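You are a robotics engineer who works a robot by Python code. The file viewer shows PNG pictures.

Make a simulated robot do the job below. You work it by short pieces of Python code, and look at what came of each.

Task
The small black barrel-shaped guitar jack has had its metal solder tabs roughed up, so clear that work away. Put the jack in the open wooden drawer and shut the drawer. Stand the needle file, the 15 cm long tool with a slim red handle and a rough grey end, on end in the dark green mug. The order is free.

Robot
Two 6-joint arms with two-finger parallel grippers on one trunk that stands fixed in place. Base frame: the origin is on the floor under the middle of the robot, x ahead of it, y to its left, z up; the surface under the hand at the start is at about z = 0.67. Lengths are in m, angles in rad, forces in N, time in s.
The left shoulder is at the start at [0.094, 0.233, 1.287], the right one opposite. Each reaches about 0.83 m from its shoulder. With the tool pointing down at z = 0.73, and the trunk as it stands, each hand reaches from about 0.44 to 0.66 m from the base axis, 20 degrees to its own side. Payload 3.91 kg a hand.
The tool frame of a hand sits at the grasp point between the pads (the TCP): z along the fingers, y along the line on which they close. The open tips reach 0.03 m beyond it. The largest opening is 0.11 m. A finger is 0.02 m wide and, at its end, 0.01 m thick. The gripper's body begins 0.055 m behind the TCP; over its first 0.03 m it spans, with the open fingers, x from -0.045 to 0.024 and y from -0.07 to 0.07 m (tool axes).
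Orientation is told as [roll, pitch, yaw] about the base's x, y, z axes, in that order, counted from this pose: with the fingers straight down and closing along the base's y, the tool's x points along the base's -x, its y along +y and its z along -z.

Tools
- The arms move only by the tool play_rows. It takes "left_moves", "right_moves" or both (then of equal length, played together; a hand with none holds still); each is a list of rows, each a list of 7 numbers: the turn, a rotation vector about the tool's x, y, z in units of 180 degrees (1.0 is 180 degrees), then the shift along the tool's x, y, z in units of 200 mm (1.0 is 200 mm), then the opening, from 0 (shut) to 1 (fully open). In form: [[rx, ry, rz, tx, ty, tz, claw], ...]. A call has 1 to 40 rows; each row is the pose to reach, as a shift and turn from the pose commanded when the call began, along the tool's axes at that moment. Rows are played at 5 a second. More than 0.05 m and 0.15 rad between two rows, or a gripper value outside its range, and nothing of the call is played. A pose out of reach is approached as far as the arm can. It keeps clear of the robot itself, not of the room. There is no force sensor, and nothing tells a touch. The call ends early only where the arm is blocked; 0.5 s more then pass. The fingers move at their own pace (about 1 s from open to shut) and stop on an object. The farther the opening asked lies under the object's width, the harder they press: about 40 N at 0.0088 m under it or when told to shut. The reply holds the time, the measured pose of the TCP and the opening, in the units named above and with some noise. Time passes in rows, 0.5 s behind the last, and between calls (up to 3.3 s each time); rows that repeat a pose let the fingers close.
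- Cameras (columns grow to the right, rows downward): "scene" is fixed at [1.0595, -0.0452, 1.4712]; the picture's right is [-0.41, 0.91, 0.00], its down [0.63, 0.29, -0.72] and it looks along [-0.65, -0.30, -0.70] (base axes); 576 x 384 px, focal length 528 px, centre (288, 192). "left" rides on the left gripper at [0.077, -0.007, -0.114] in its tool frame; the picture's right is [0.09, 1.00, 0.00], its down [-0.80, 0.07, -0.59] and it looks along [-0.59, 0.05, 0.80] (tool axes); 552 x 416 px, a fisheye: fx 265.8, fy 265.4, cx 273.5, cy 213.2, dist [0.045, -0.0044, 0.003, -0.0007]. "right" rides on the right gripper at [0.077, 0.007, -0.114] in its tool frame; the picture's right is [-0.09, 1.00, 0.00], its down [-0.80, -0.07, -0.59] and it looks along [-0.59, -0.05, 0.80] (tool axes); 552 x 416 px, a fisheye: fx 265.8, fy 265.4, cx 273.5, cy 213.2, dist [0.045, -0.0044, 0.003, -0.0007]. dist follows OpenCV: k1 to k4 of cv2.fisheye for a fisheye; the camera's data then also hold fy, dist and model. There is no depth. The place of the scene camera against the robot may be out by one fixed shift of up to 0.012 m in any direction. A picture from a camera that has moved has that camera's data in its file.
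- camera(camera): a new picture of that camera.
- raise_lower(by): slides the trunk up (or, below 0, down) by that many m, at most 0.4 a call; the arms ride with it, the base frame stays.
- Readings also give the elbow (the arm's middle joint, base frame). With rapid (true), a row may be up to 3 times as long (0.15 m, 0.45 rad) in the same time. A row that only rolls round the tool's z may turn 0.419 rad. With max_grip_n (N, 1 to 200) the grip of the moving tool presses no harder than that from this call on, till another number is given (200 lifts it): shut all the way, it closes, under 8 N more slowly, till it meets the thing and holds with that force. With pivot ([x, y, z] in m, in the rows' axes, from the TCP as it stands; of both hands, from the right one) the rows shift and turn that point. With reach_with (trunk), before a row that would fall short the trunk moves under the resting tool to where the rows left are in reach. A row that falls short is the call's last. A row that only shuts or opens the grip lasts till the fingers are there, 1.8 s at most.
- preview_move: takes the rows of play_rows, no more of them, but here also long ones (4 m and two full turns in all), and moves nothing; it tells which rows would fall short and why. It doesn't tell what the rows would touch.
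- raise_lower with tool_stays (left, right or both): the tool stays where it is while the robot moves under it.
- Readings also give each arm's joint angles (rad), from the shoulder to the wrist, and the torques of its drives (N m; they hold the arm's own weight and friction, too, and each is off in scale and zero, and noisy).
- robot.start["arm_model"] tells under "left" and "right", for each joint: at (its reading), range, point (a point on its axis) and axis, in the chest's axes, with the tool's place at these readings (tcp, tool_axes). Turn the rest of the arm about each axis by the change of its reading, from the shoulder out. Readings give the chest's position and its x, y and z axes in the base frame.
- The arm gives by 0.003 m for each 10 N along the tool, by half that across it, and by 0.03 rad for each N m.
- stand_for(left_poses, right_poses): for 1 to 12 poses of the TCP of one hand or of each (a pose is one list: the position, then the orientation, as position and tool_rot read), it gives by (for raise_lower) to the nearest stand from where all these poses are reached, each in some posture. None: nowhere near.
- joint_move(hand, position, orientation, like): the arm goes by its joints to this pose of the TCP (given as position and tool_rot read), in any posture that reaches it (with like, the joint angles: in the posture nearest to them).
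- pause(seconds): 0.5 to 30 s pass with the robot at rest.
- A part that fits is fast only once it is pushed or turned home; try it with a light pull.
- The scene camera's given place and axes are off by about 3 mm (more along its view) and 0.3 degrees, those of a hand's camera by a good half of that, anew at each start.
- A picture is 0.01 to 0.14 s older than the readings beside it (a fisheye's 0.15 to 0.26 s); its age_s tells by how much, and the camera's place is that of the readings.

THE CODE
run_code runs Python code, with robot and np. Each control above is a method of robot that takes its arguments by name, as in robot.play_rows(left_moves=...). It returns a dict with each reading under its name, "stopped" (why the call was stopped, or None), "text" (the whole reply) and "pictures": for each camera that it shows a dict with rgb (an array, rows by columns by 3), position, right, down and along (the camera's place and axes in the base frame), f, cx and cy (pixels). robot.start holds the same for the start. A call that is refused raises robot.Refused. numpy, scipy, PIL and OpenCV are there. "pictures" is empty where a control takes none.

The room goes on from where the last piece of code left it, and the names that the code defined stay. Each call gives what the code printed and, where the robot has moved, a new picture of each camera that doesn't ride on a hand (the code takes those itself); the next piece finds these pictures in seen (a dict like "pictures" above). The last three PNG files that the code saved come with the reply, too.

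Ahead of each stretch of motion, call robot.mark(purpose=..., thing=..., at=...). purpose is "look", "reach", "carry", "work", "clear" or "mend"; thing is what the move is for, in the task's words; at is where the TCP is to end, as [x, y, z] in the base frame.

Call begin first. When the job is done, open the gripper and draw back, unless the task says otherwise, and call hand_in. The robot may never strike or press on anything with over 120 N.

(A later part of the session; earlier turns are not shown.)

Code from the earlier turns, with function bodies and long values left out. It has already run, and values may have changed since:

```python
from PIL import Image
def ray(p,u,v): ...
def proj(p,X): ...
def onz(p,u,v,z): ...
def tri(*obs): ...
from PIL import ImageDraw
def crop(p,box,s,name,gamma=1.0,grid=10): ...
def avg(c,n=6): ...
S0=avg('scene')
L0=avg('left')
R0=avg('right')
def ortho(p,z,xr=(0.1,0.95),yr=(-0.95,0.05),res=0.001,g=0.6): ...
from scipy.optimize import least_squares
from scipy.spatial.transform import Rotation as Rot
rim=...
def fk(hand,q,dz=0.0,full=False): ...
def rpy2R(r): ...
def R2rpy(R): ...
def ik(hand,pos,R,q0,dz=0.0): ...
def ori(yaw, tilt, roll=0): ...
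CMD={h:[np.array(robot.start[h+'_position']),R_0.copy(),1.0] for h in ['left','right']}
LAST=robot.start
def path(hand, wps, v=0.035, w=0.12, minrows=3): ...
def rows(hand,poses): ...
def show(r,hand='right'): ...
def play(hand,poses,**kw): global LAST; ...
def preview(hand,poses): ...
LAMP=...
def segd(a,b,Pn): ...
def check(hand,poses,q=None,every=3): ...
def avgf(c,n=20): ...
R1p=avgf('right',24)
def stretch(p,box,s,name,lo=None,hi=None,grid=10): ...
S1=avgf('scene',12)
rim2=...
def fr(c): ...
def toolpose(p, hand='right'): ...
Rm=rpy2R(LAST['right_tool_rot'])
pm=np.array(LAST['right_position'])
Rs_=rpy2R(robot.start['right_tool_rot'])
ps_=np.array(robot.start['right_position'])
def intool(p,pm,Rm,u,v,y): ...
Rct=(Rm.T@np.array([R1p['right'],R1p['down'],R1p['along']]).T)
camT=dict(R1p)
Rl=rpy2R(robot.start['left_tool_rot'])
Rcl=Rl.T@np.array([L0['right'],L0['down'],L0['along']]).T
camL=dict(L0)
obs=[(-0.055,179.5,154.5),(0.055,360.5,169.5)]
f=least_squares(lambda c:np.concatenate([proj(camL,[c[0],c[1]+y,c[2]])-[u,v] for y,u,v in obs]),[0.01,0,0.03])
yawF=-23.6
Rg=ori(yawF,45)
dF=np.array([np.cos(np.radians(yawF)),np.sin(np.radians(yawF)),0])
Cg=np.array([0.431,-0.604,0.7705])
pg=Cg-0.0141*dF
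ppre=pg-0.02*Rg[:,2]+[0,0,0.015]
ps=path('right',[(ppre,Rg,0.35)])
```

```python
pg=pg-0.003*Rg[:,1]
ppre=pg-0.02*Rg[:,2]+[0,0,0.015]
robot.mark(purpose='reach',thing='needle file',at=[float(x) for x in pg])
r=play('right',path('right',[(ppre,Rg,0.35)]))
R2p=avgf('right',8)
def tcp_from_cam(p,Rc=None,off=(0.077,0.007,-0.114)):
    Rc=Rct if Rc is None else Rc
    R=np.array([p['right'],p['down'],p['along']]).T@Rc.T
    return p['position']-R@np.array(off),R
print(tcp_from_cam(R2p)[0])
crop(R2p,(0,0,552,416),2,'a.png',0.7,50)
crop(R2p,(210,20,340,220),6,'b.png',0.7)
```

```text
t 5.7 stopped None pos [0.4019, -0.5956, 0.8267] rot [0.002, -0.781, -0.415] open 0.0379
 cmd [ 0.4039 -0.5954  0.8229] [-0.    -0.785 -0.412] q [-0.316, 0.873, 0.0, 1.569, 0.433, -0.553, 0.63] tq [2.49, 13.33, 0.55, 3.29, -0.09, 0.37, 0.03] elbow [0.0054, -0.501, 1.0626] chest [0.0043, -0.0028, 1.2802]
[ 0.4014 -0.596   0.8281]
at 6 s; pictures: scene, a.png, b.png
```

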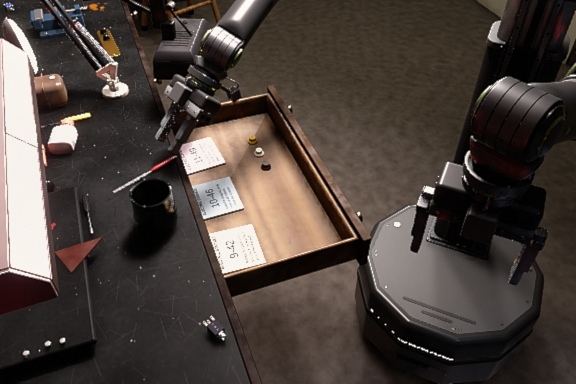

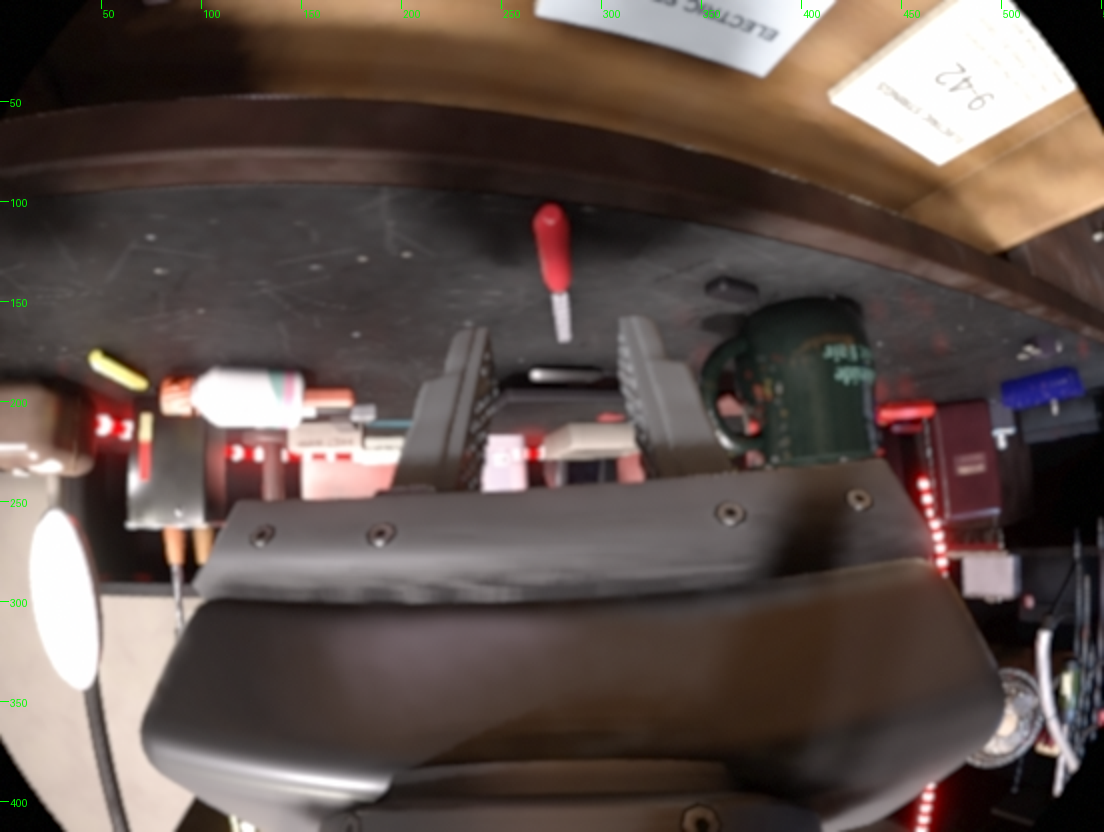

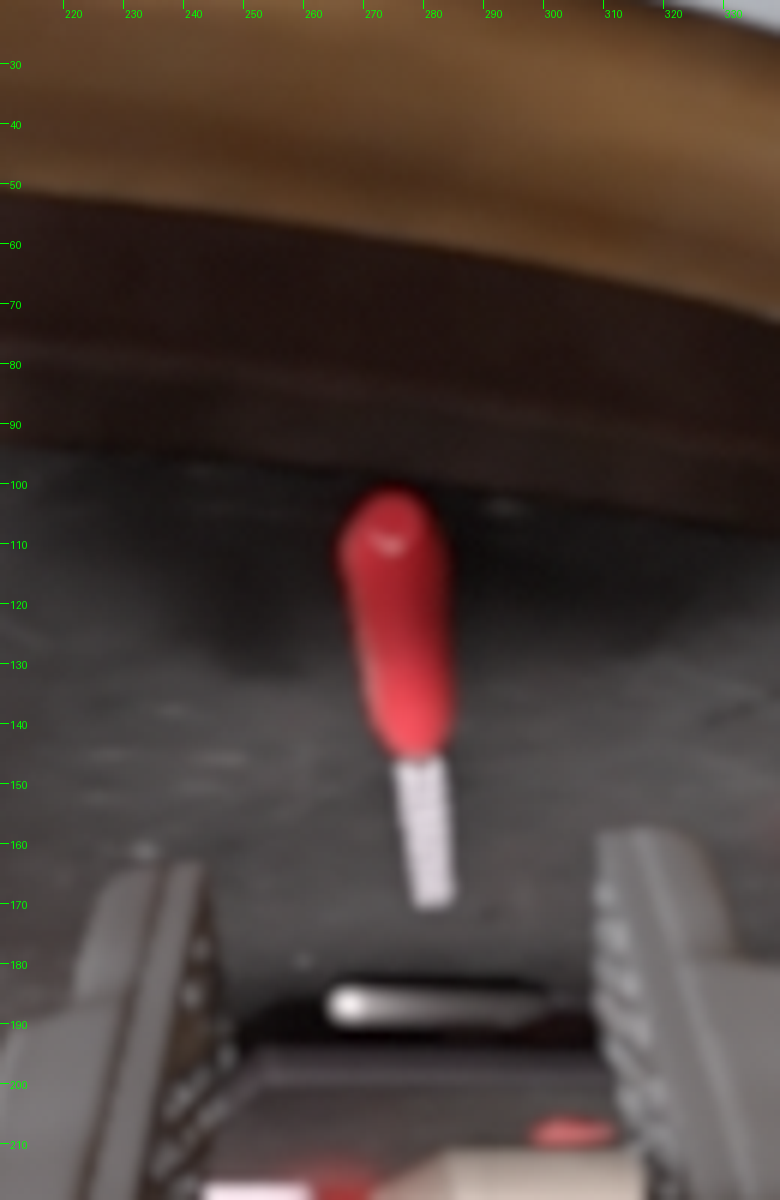

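```python
print('end',tri((R2p,274.5,106),(R1p,227,8.5)))
print('tip',tri((R2p,281.7,170),(R1p,176,134.5)))
print('speck',tri((R2p,293,104),(R1p,237.3,24)))
print('speck',tri((R2p,233.5,161),(R1p,139,95.5)),tri((R2p,202.5,126.5),(R1p,148,16.5)))
pt,Rt=tcp_from_cam(R2p)
for X in [onz(R2p,274.5,106,0.771),onz(R2p,276.6,125,0.771),onz(R2p,281.7,170,0.7655)]:
    print(X,Rt.T@(X-pt))
stretch(R2p,(335,120,400,175),14,'a.png',2,60)
crop(R2p,(480,150,552,220),12,'b.png',0.55)
```

```text
end (array([ 0.4029, -0.5917,  0.7714]), [0.0001, 0.0001])
tip (array([ 0.5348, -0.6492,  0.7642]), [0.0002, 0.0002])
speck (array([ 0.4172, -0.5851,  0.7645]), [0.0003, 0.0003])
speck (array([ 0.4836, -0.6769,  0.7623]), [0.0004, 0.0004]) (array([ 0.4085, -0.6512,  0.7635]), [0.0, 0.0])
[ 0.4034 -0.5918  0.771 ] [0.0401 0.0044 0.0406]
[ 0.4256 -0.6016  0.771 ] [0.023  0.0044 0.0577]
[ 0.5311 -0.6478  0.7655] [-0.0548  0.0046  0.1429]
at 6 s; pictures: a.png, b.png
```

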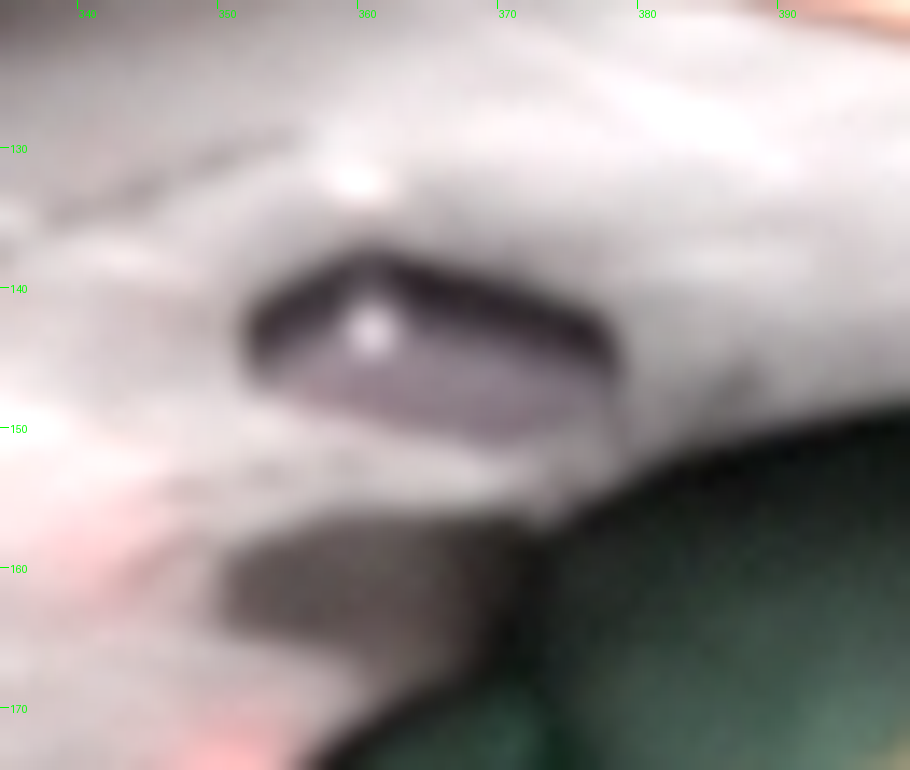

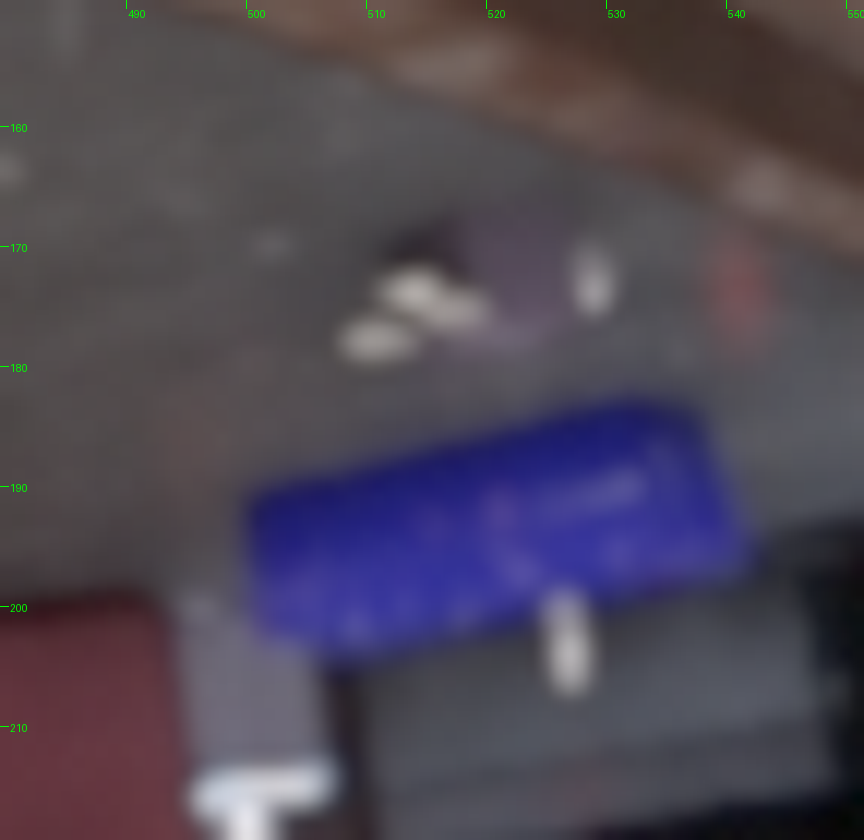

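```python
pc=CMD['right'][0]+np.array([0.0168,-0.0056,-0.0345])
ps=path('right',[(pc,Rg,0.30)],v=0.02)
ps+= [(pc,Rg,0.0)]
r=play('right',ps,max_grip_n=30)
R3p=avgf('right',4); print(tcp_from_cam(R3p)[0])
crop(R3p,(200,100,360,250),6,'a.png',0.7)
```

```text
t 8.6 stopped None pos [0.4191, -0.6009, 0.7906] rot [0.001, -0.779, -0.411] open 0.0088
 cmd [ 0.4207 -0.601   0.7884] [-0.    -0.785 -0.412] q [-0.215, 0.785, 0.0, 1.395, 0.492, -0.494, 0.456] tq [3.98, 12.52, 0.72, 3.42, -0.13, 0.43, 0.11] elbow [0.0325, -0.4826, 1.0384] chest [0.0044, -0.0027, 1.2802]
[ 0.4183 -0.6014  0.7915]
at 9 s; pictures: scene, a.png
```

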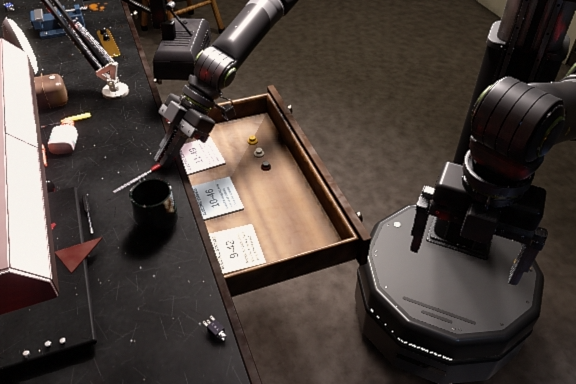

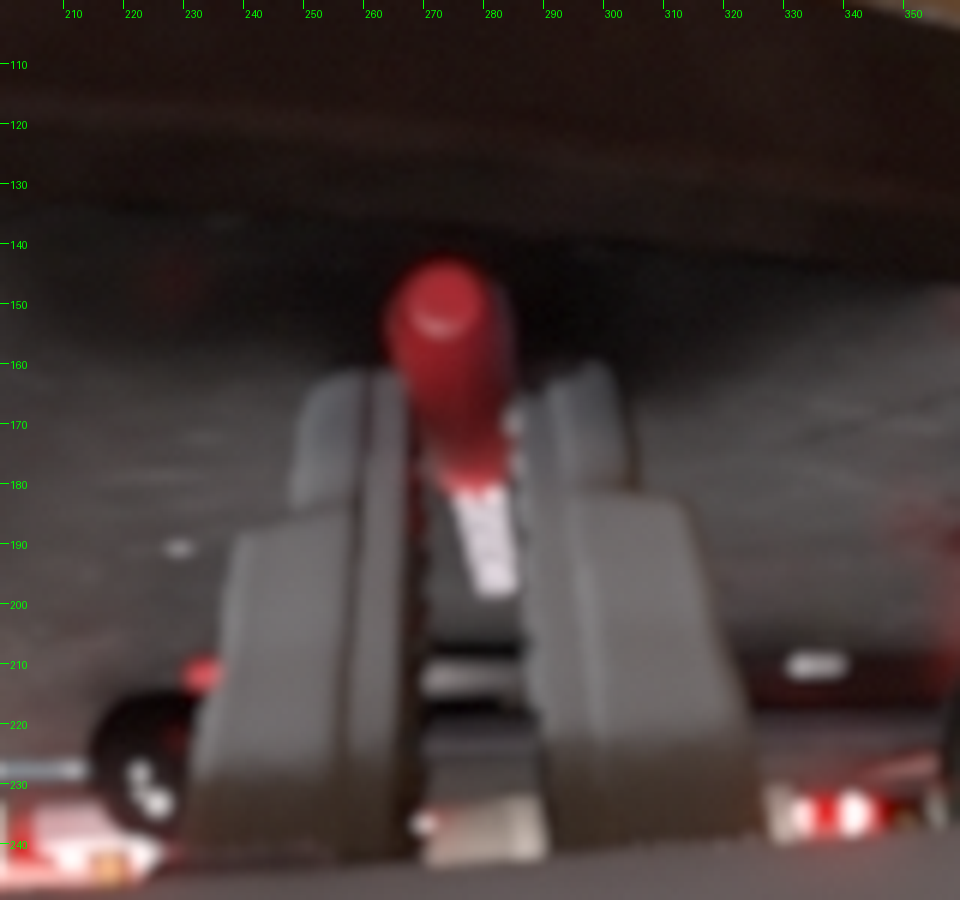

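```python
def epi(p,q,pts,box,s,name,zs=np.arange(0.9,1.36,0.05)):
    im=crop(q,box,s,name,0.7,20); d=ImageDraw.Draw(im)
    for (u,v),col in zip(pts,['red','cyan','yellow','magenta']):
        for z in zs:
            a,b=proj(q,onz(p,u,v,z)); a=(a-box[0]+.5)*s; b=(b-box[1]+.5)*s
            d.ellipse([a-3,b-3,a+3,b+3],outline=col); d.text((a+4,b),f'{z:.2f}',fill=col)
    im.save(name)
pts=[(58,297),(36,78),(3,38)]
epi(S0,R0,pts,(0,216,300,416),4,'a.png')
epi(S0,L0,pts,(0,216,300,416),4,'b.png')
crop(R3p,(0,0,552,416),2,'c.png',0.7,50)
```

```text
at 9 s; pictures: a.png, b.png, c.png
```

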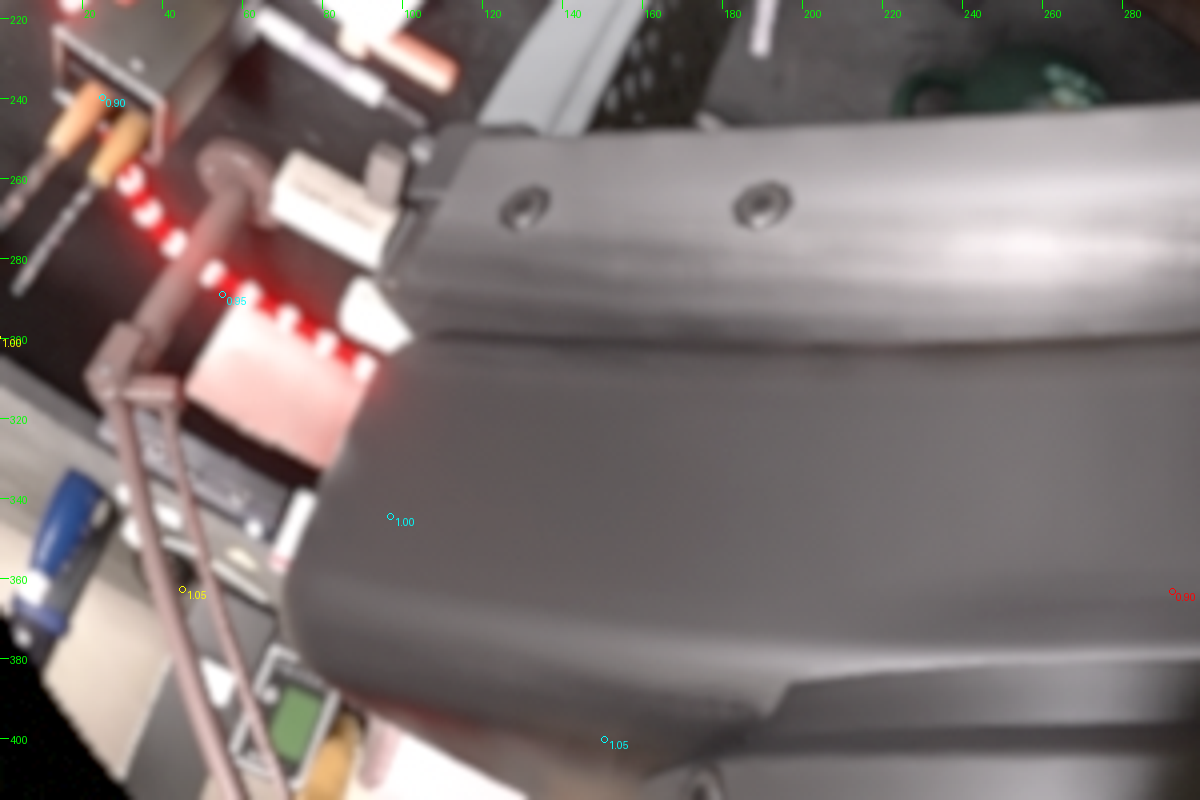

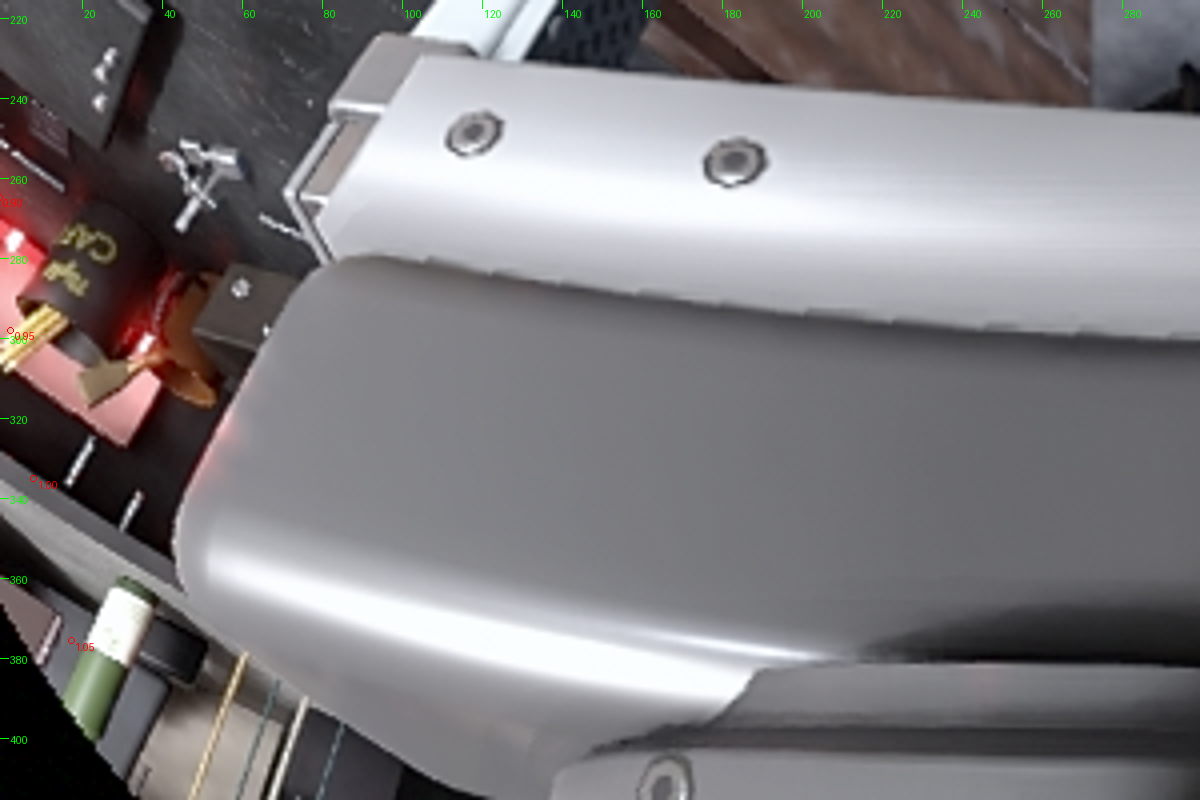

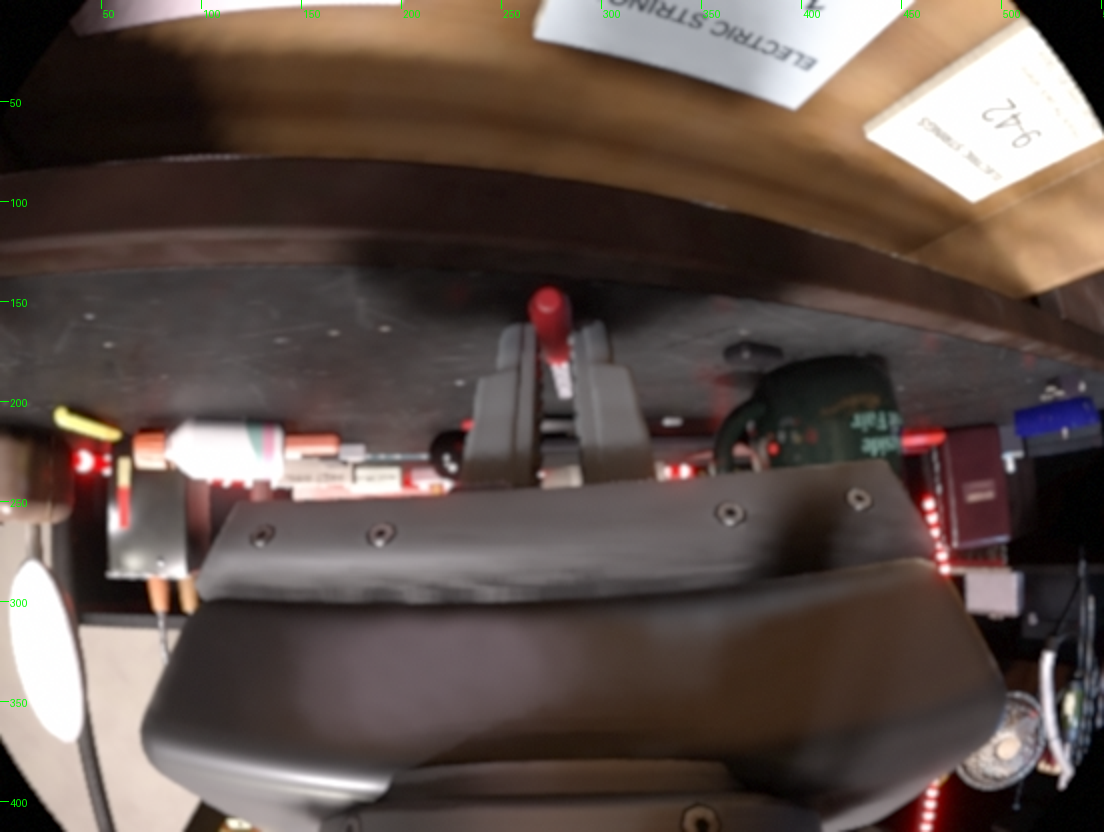

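```python
pt3,Rt3=tcp_from_cam(R3p)
tipT=Rt3.T@(np.array([0.534,-0.649,0.765])-pt3); endT=Rt3.T@(np.array([0.403,-0.5917,0.7712])-pt3)
print(tipT,endT,proj(camT,tipT),proj(camT,endT))
dT=(tipT-endT)/np.linalg.norm(tipT-endT); print(dT,np.degrees(np.arccos(dT[2])))
MUG=np.array([0.566,-0.527,0.842])
BAR=np.array([onz(S0,u,v,z) for z in np.arange(1.07,1.3,0.02) for u,v in np.linspace([58,297],[35,75],25)])
def handpts(p,R):
    return np.array([p+R@[x,y,z] for x in (-0.045,0.024) for y in (-0.075,0.075) for z in (-0.055,-0.085)]+[p+R@[x,y,z] for x in (0.06,0.1) for y in (-0.03,0.03) for z in (-0.10,-0.14)])
pc0,Rc0,_=CMD['right']
yawM=-145
Rv=ori(yawM,-40); hM=-np.array([np.cos(np.radians(yawM)),np.sin(np.radians(yawM)),0])
pv=np.array([MUG[0],MUG[1],0.866])-Rv@tipT
sl=lambda t:Rc0@Rot.from_rotvec(t*Rot.from_matrix(Rc0.T@Rv).as_rotvec()).as_matrix()
print(np.degrees(Rot.from_matrix(Rc0.T@Rv).magnitude()),pv)
wps=[(pc0+[0.004,0.002,0.045],sl(0.02),0),(np.array([0.475,-0.565,0.93]),sl(0.35),0),(np.array([0.53,-0.545,0.99]),sl(0.75),0),(pv,Rv,0)]
ps=path('right',wps,v=0.035,w=0.135)
check('right',ps,every=2)
for p,R,c in ps:
    tip=p+R@tipT; H=handpts(p,R)
    print(tip.round(3),'to mug axis %.3f'%np.linalg.norm((tip-MUG)[:2]),'bar %.3f lamp %.3f'%(np.linalg.norm(H[:,None]-BAR,axis=2).min(),np.linalg.norm(H[:,None]-LAMP,axis=2).min()),'low %.3f'%H[:,2].min())
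preview('right',ps);
```

```text
[-0.0705  0.0025  0.1067] [0.027  0.0027 0.0019] [281.694  200.6293] [273.5288 152.7974]
[-0.6808 -0.0015  0.7325] 42.90712130055227
137.70002896991176 [ 0.5526 -0.5333  0.9931]
0 [ 0.421 -0.601  0.799] [-0.21  0.79  0.    1.4   0.49 -0.51  0.47] 0.0 lamp: fore 0.089 hand 0.094 cam 0.099 elb [ 0.03 -0.48  1.04]
2 [ 0.431 -0.595  0.858] [-0.23  0.92  0.    1.58  0.54 -0.69  0.71] 0.0 lamp: fore 0.117 hand 0.120 cam 0.114 elb [ 0.03 -0.51  1.07]
4 [ 0.448 -0.582  0.893] [-0.16  0.99  0.    1.64  0.67 -0.88  0.94] 0.0 lamp: fore 0.152 hand 0.160 cam 0.153 elb [ 0.06 -0.53  1.09]
6 [ 0.465 -0.571  0.917] [-0.08  1.03  0.    1.64  0.8  -1.02  1.14] 0.0 lamp: fore 0.158 hand 0.193 cam 0.194 elb [ 0.08 -0.53  1.1 ]
8 [ 0.481 -0.562  0.938] [ 0.01  1.05  0.    1.61  0.94 -1.13  1.32] 0.0 lamp: fore 0.159 hand 0.220 cam 0.234 elb [ 0.1  -0.54  1.11]
10 [ 0.498 -0.556  0.961] [ 0.1   1.07  0.    1.55  1.07 -1.21  1.5 ] 0.0 lamp: fore 0.161 hand 0.246 cam 0.273 elb [ 0.13 -0.54  1.12]
12 [ 0.513 -0.551  0.979] [ 0.18  1.08  0.    1.48  1.19 -1.26  1.67] 0.0 lamp: fore 0.162 hand 0.267 cam 0.308 elb [ 0.14 -0.54  1.12]
14 [ 0.527 -0.546  0.989] [ 0.23  1.07  0.    1.4   1.29 -1.28  1.84] 0.0 lamp: fore 0.163 hand 0.275 cam 0.334 elb [ 0.16 -0.54  1.12]
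16 [ 0.539 -0.541  0.992] [ 0.27  1.06  0.    1.33  1.38 -1.27  2.01] 0.0 lamp: fore 0.163 hand 0.275 cam 0.350 elb [ 0.17 -0.54  1.12]
18 [ 0.549 -0.536  0.993] [ 0.28  1.04  0.    1.29  1.47 -1.23  2.19] 0.0 lamp: fore 0.161 hand 0.271 cam 0.359 elb [ 0.17 -0.53  1.12]
20 [ 0.553 -0.533  0.993] [ 0.28  1.04  0.    1.27  1.52 -1.2   2.27] 0.0 lamp: fore 0.160 hand 0.268 cam 0.361 elb [ 0.17 -0.53  1.12]
[ 0.537 -0.649  0.774] to mug axis 0.125 bar 0.284 lamp 0.063 low 0.800
[ 0.538 -0.65   0.799] to mug axis 0.126 bar 0.262 lamp 0.067 low 0.827
[ 0.542 -0.651  0.826] to mug axis 0.126 bar 0.230 lamp 0.076 low 0.863
[ 0.545 -0.651  0.84 ] to mug axis 0.126 bar 0.204 lamp 0.085 low 0.890
[ 0.547 -0.65   0.847] to mug axis 0.124 bar 0.182 lamp 0.096 low 0.907
[ 0.548 -0.648  0.852] to mug axis 0.122 bar 0.163 lamp 0.106 low 0.918
[ 0.549 -0.645  0.855] to mug axis 0.119 bar 0.146 lamp 0.119 low 0.928
[ 0.55  -0.641  0.858] to mug axis 0.115 bar 0.130 lamp 0.133 low 0.939
[ 0.55  -0.637  0.861] to mug axis 0.111 bar 0.114 lamp 0.147 low 0.951
[ 0.551 -0.632  0.865] to mug axis 0.106 bar 0.100 lamp 0.154 low 0.964
[ 0.551 -0.626  0.868] to mug axis 0.100 bar 0.088 lamp 0.163 low 0.977
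[ 0.552 -0.619  0.871] to mug axis 0.093 bar 0.077 lamp 0.171 low 0.985
[ 0.553 -0.61   0.873] to mug axis 0.084 bar 0.070 lamp 0.179 low 0.991
[ 0.554 -0.601  0.873] to mug axis 0.075 bar 0.066 lamp 0.188 low 0.995
[ 0.556 -0.59   0.872] to mug axis 0.064 bar 0.065 lamp 0.195 low 0.997
[ 0.557 -0.578  0.87 ] to mug axis 0.052 bar 0.068 lamp 0.201 low 0.998
[ 0.558 -0.566  0.868] to mug axis 0.040 bar 0.064 lamp 0.209 low 0.999
[ 0.561 -0.553  0.866] to mug axis 0.026 bar 0.058 lamp 0.217 low 1.001
[ 0.563 -0.539  0.866] to mug axis 0.013 bar 0.054 lamp 0.226 low 1.004
[ 0.565 -0.53   0.866] to mug axis 0.003 bar 0.053 lamp 0.232 low 1.006
[ 0.566 -0.527  0.866] to mug axis 0.000 bar 0.053 lamp 0.234 low 1.006
21 every row is in reach
at 9 s; pictures: scene
```

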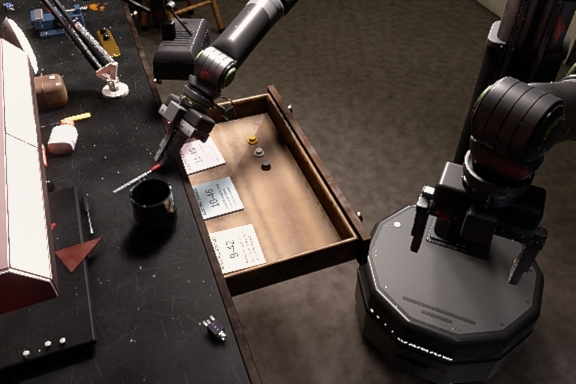

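```python
robot.mark(purpose='carry',thing='needle file',at=[0.555,-0.532,0.90])
r=play('right',ps)
R4p=avgf('right',6); S4=avgf('scene',6); print(tcp_from_cam(R4p)[0])
crop(R4p,(0,0,552,416),2,'a.png',0.6,50)
crop(R4p,(210,120,340,250),8,'b.png',0.5)
crop(S4,(80,60,220,240),6,'c.png',0.6)
```

```text
t 13.2 stopped None pos [0.5508, -0.5326, 0.9935] rot [-0.003, 0.703, -2.533] open 0.0088
 cmd [ 0.5526 -0.5333  0.9931] [ 0.     0.698 -2.531] q [0.246, 1.059, 0.0, 1.319, 1.534, -1.183, 2.297] tq [11.12, 15.46, 0.65, 2.44, 0.44, 0.22, 0.13] elbow [0.1646, -0.5376, 1.1212] chest [0.0054, -0.0038, 1.2803]
[ 0.5513 -0.5327  0.9959]
at 13 s; pictures: scene, a.png, b.png, c.png
```

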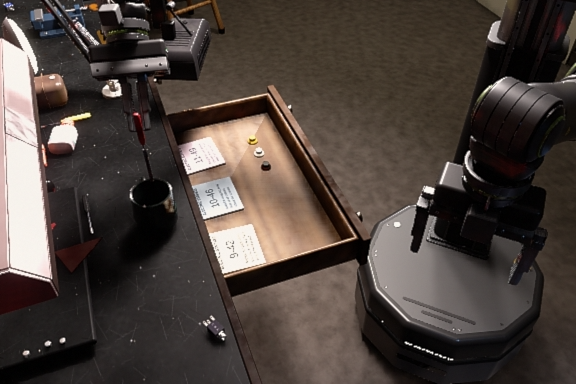

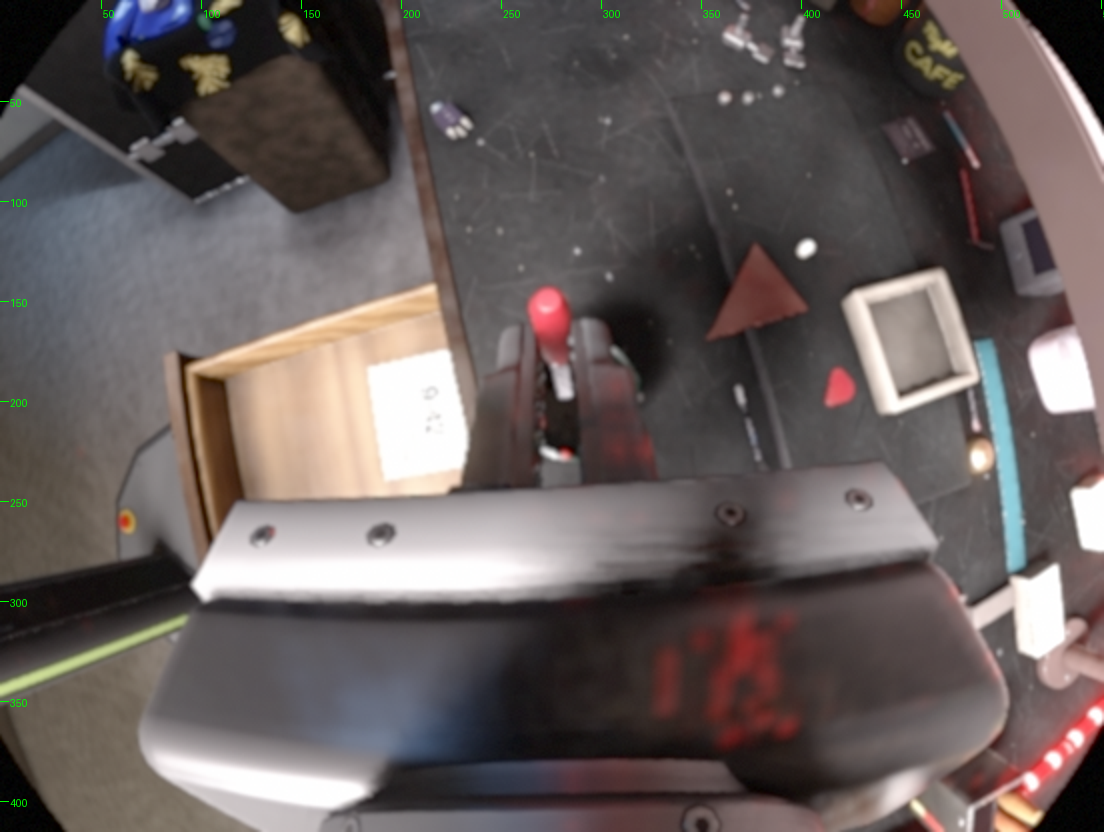

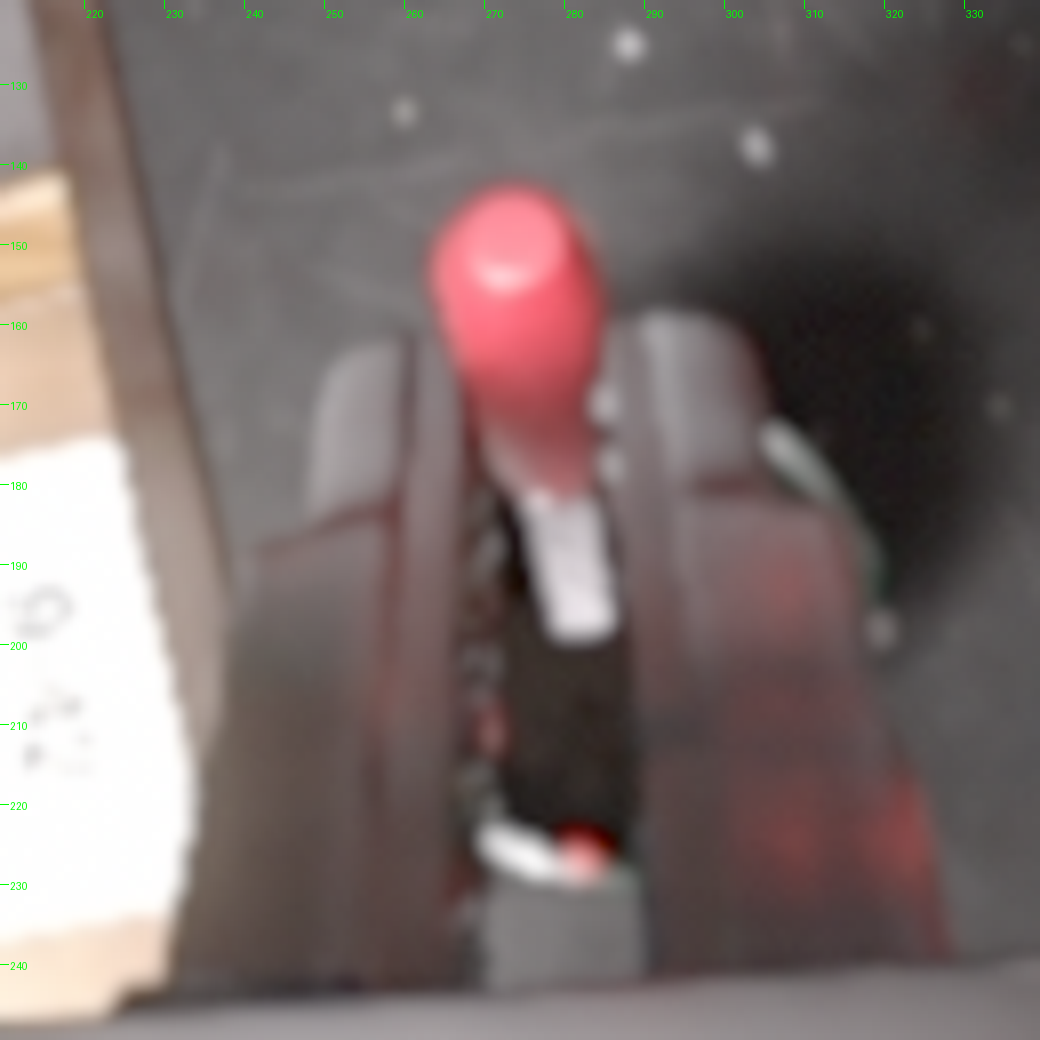

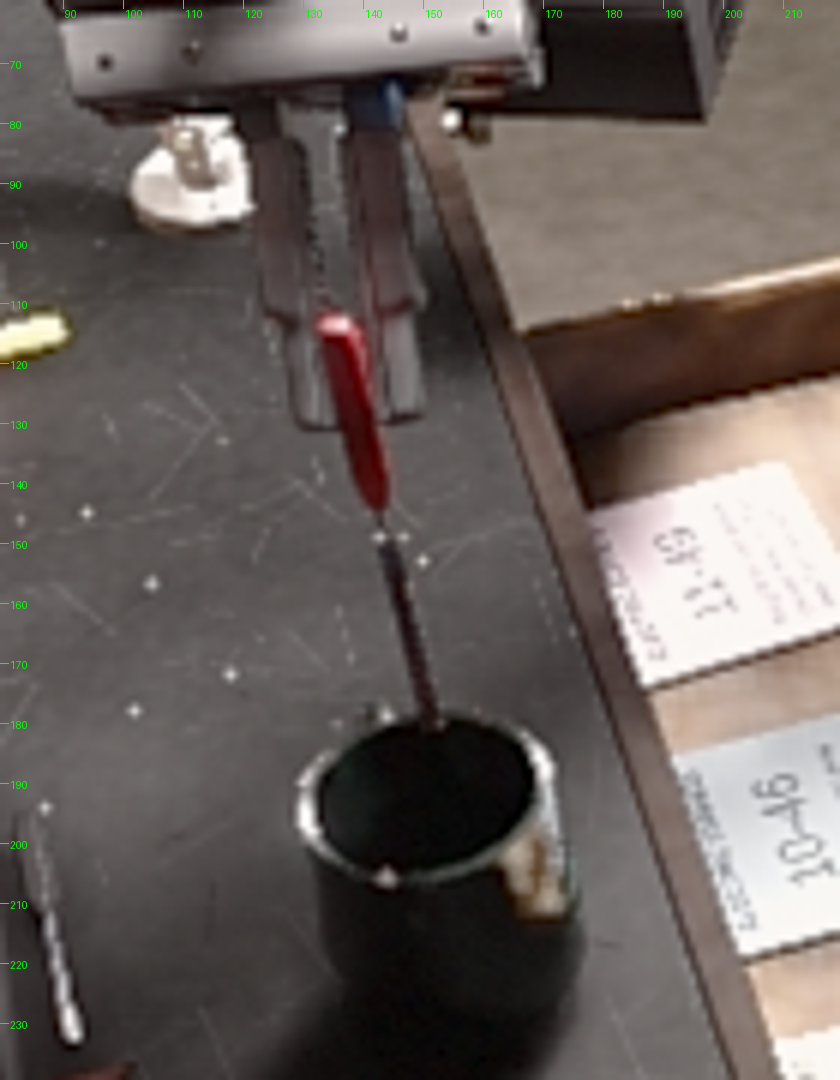

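```python
pt4,Rt4=tcp_from_cam(R4p)
print('tip pred',pt4+Rt4@tipT,'tri',tri((S4,151.5,181),(R4p,282,199.5)),'end',pt4+Rt4@endT,tri((S4,135.5,113),(R4p,273.5,149.5)))
rim3=[(270.5,224),(276,226.5),(283,227),(306.5,174),(313,181),(317.5,189)]
print([np.linalg.norm(onz(R4p,u,v,0.842)[:2]-MUG[:2]).round(4) for u,v in rim3])
def fr(c):
    return np.r_[[np.linalg.norm(onz(R4p,u,v,c[3])[:2]-c[:2])-c[2] for u,v in rim3],[np.linalg.norm(onz(R1p,u,v,c[3])[:2]-c[:2])-c[2] for u,v in rim2]]
f=least_squares(fr,[0.57,-0.52,0.033,0.85]); print('mug',f.x,np.abs(f.fun).max())
crop(R4p,(200,35,255,85),16,'a.png',0.6,5)
```

```text
tip pred [ 0.5647 -0.526   0.8689] tri (array([ 0.5645, -0.5241,  0.8677]), [0.002, 0.002]) end [ 0.5708 -0.5224  1.0118] (array([ 0.57  , -0.5192,  1.0115]), [0.0032, 0.0032])
[np.float64(0.0276), np.float64(0.0275), np.float64(0.0267), np.float64(0.0409), np.float64(0.0405), np.float64(0.0403)]
mug [ 0.5738 -0.5244  0.0347  0.8375] 0.0021652305854815077
at 13 s; pictures: a.png
```

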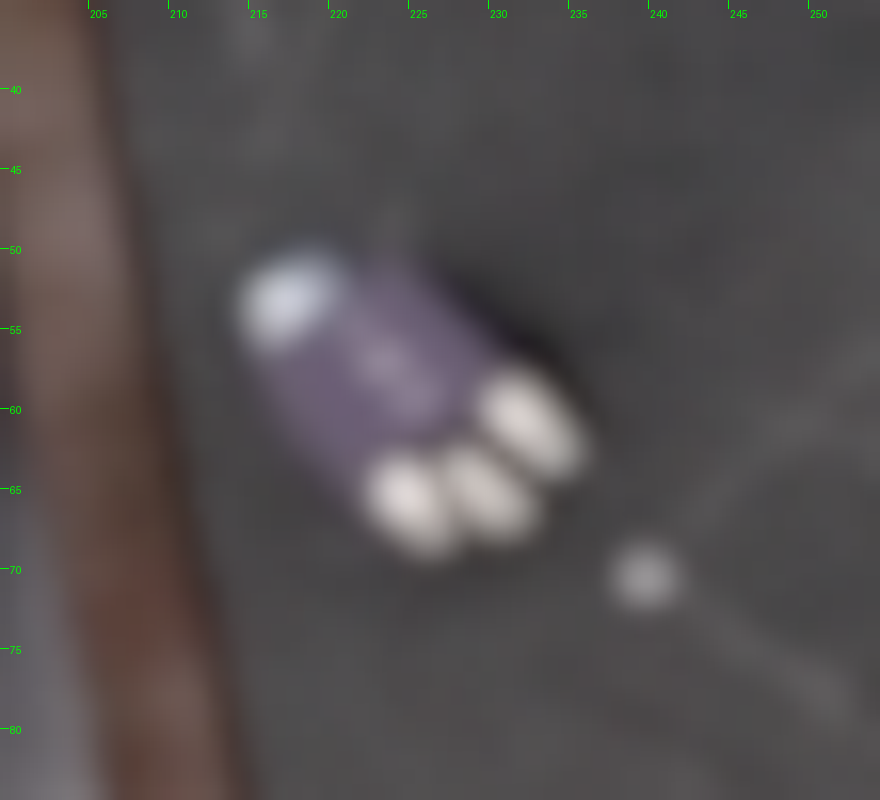

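```python
pts=np.array([onz(R4p,u,v,0.84)[:2] for u,v in rim3])
f=least_squares(lambda c:np.linalg.norm(pts-c[:2],axis=1)-0.034,[0.57,-0.525]); print(f.x,f.fun)
MC=np.array([f.x[0],f.x[1],0.84])
off=pt4-CMD['right'][0]; off[2]=0.002; print(off)
Rf=ori(yawM,-30.9)
tipF=np.array([MC[0],MC[1],0.7715])+0.012*hM
pf=tipF-Rf@tipT-off
Rmid=ori(yawM,-36); tipM=np.array([MC[0],MC[1],0.82])+0.006*hM
ps=path('right',[(tipM-Rmid@tipT-off,Rmid,0),(pf,Rf,0)],v=0.018)
for p,R,c in ps:
    tip=p+off+R@tipT; d=R@dT; b=tip+d*(0.84-tip[2])/d[2]
    print(tip.round(3),'blade at rim',np.linalg.norm((b-MC)[:2]).round(4))
check('right',ps)
r=play('right',ps)
R5p=avgf('right',4); S5=avgf('scene',4); pt5,Rt5=tcp_from_cam(R5p); print(pt5,pt5+Rt5@tipT)
crop(R5p,(190,110,380,250),6,'b.png',0.5)
crop(S5,(80,100,220,260),6,'c.png',0.6)
```

```text
[ 0.5732 -0.5278] [ 0.0009  0.0005 -0.0011  0.0001 -0.0001  0.0006]
[-0.0013  0.0006  0.002 ]
[ 0.567 -0.526  0.863] blade at rim 0.0079
[ 0.571 -0.526  0.851] blade at rim 0.0037
[ 0.575 -0.525  0.835] blade at rim 0.0036
[ 0.578 -0.524  0.819] blade at rim 0.0088
[ 0.581 -0.523  0.803] blade at rim 0.0144
[ 0.582 -0.522  0.786] blade at rim 0.0205
[ 0.583 -0.521  0.776] blade at rim 0.0249
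[ 0.583 -0.521  0.772] blade at rim 0.0266
0 [ 0.555 -0.533  0.988] [ 0.29  1.02  0.    1.26  1.5  -1.21  2.26] 0.0 lamp: fore 0.162 hand 0.270 cam 0.361 elb [ 0.18 -0.53  1.11]
3 [ 0.574 -0.526  0.945] [ 0.37  0.9   0.    1.13  1.34 -1.25  2.21] 0.0 lamp: fore 0.181 hand 0.284 cam 0.367 elb [ 0.21 -0.5   1.09]
6 [ 0.587 -0.517  0.901] [ 0.44  0.8   0.    1.    1.18 -1.26  2.17] 0.0 lamp: fore 0.192 hand 0.290 cam 0.376 elb [ 0.23 -0.48  1.07]
7 [ 0.588 -0.516  0.897] [ 0.44  0.79  0.    0.99  1.17 -1.25  2.16] 0.0 lamp: fore 0.193 hand 0.291 cam 0.377 elb [ 0.23 -0.47  1.07]
t 15.3 stopped None pos [0.5838, -0.5162, 0.9021] rot [0.003, 0.542, -2.528] open 0.0088
 cmd [ 0.5876 -0.5163  0.8973] [ 0.     0.539 -2.531] q [0.41, 0.812, 0.0, 1.061, 1.178, -1.258, 2.204] tq [12.44, 11.23, 0.73, 3.51, 0.33, -0.03, 0.11] elbow [0.2208, -0.4826, 1.0714] chest [0.0052, -0.0035, 1.2804]
[ 0.5846 -0.5164  0.9014] [ 0.5817 -0.5216  0.7736]
at 15 s; pictures: scene, b.png, c.png
```

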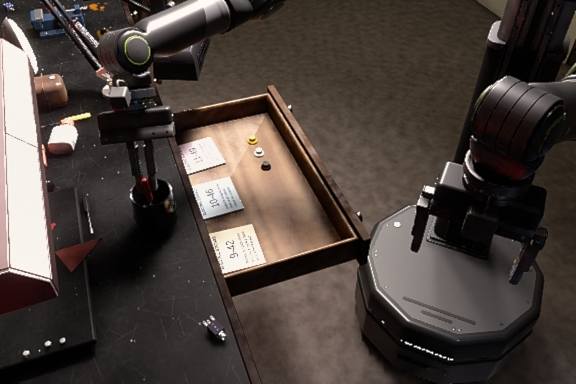

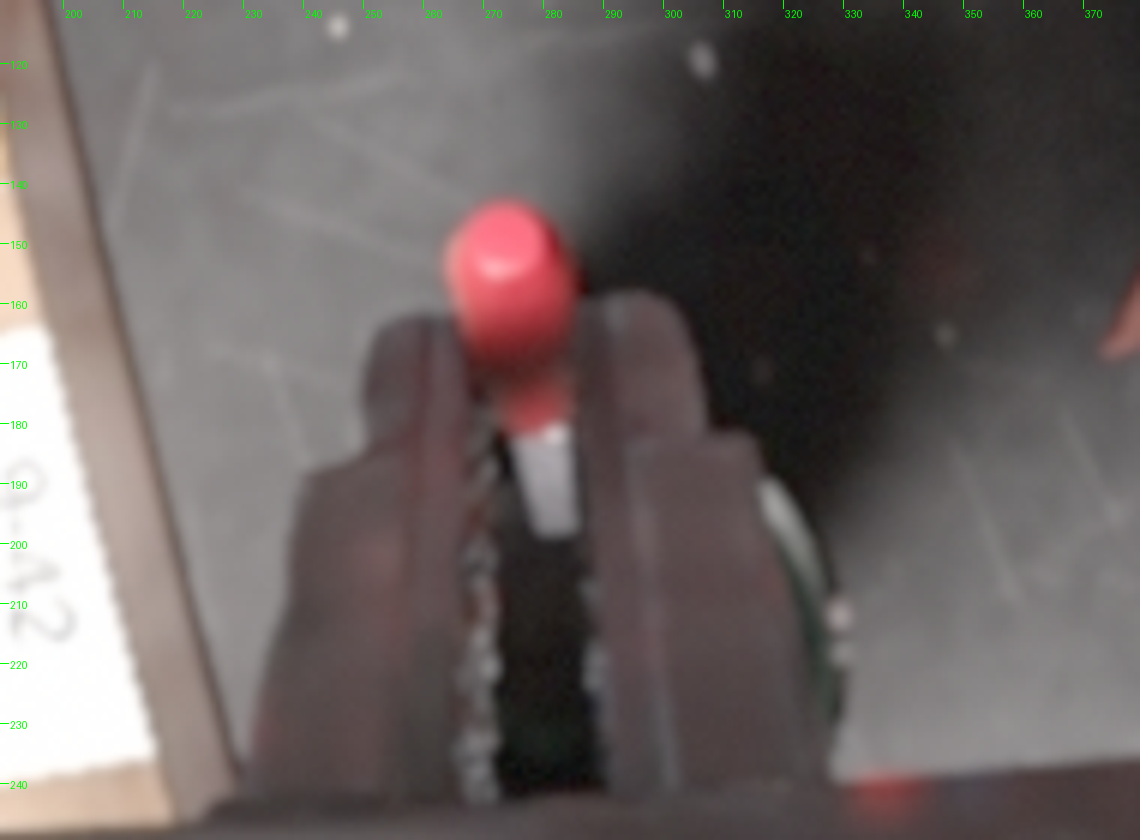

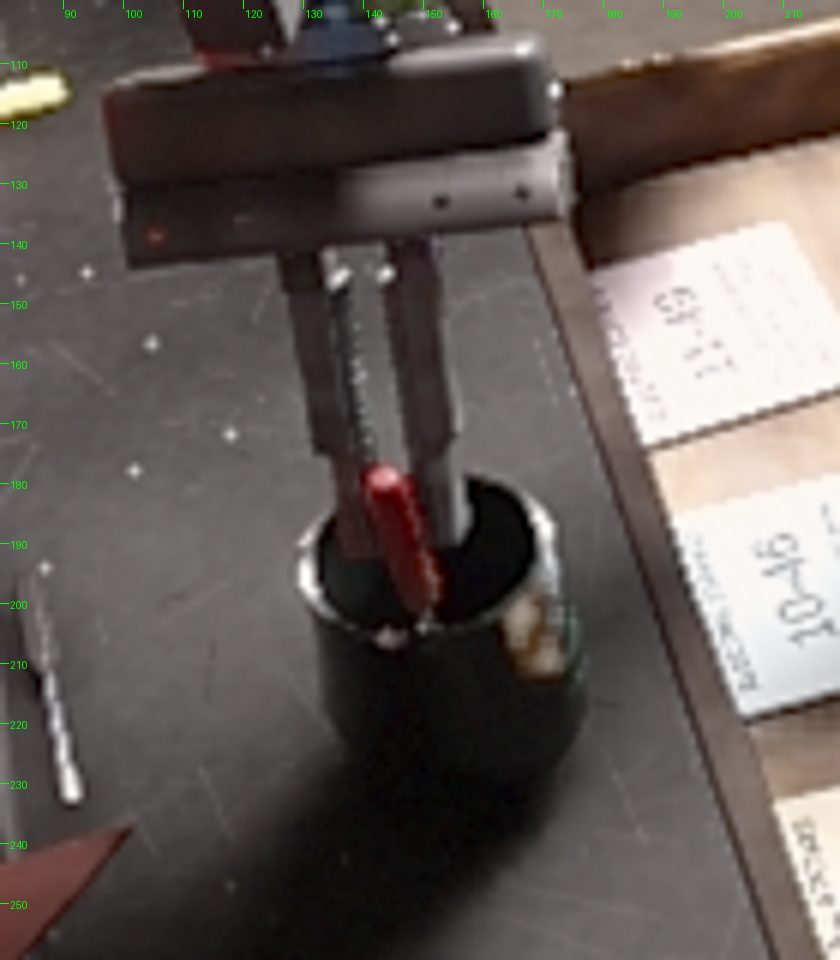

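```python
crop(R5p,(0,0,552,416),2,'a.png',0.6,50)
print('top corners',[tri((S1,*a),(L0,*b)) for a,b in [((206.7,326.5),(72,180.5)),((215,334.5),(82.3,186)),((223.5,327.5),(83.3,178.5)),((214.5,320),(73,173.7))]])
for z in [0.778,0.781]:
    print(z,[onz(S1,u,v,z)[:2].round(4) for u,v in [(206.7,326.5),(215,334.5),(223.5,327.5),(214.5,320)]])
im1=ortho(S1,0.780,(0.68,0.76),(-0.36,-0.28),0.0002); im2=ortho(L0,0.780,(0.68,0.76),(-0.36,-0.28),0.0002); im3=ortho(R4p,0.780,(0.68,0.76),(-0.36,-0.28),0.0002)
im=Image.new('RGB',(1200,400)); [im.paste(x,(400*i,0)) for i,x in enumerate([im1,im2,im3])]; im.save('b.png')
```

```text
top corners [(array([ 0.7209, -0.3329,  0.7772]), [0.0003, 0.0003]), (array([ 0.7291, -0.313 ,  0.7794]), [0.0006, 0.0006]), (array([ 0.7145, -0.3064,  0.78  ]), [0.0014, 0.0014]), (array([ 0.7075, -0.3265,  0.778 ]), [0.0008, 0.0008])]
0.778 [array([ 0.7215, -0.3323]), array([ 0.728 , -0.3142]), array([ 0.7126, -0.3086]), array([ 0.7069, -0.3273])]
0.781 [array([ 0.7229, -0.331 ]), array([ 0.7294, -0.313 ]), array([ 0.7141, -0.3074]), array([ 0.7085, -0.3261])]
at 15 s; pictures: a.png, b.png
```

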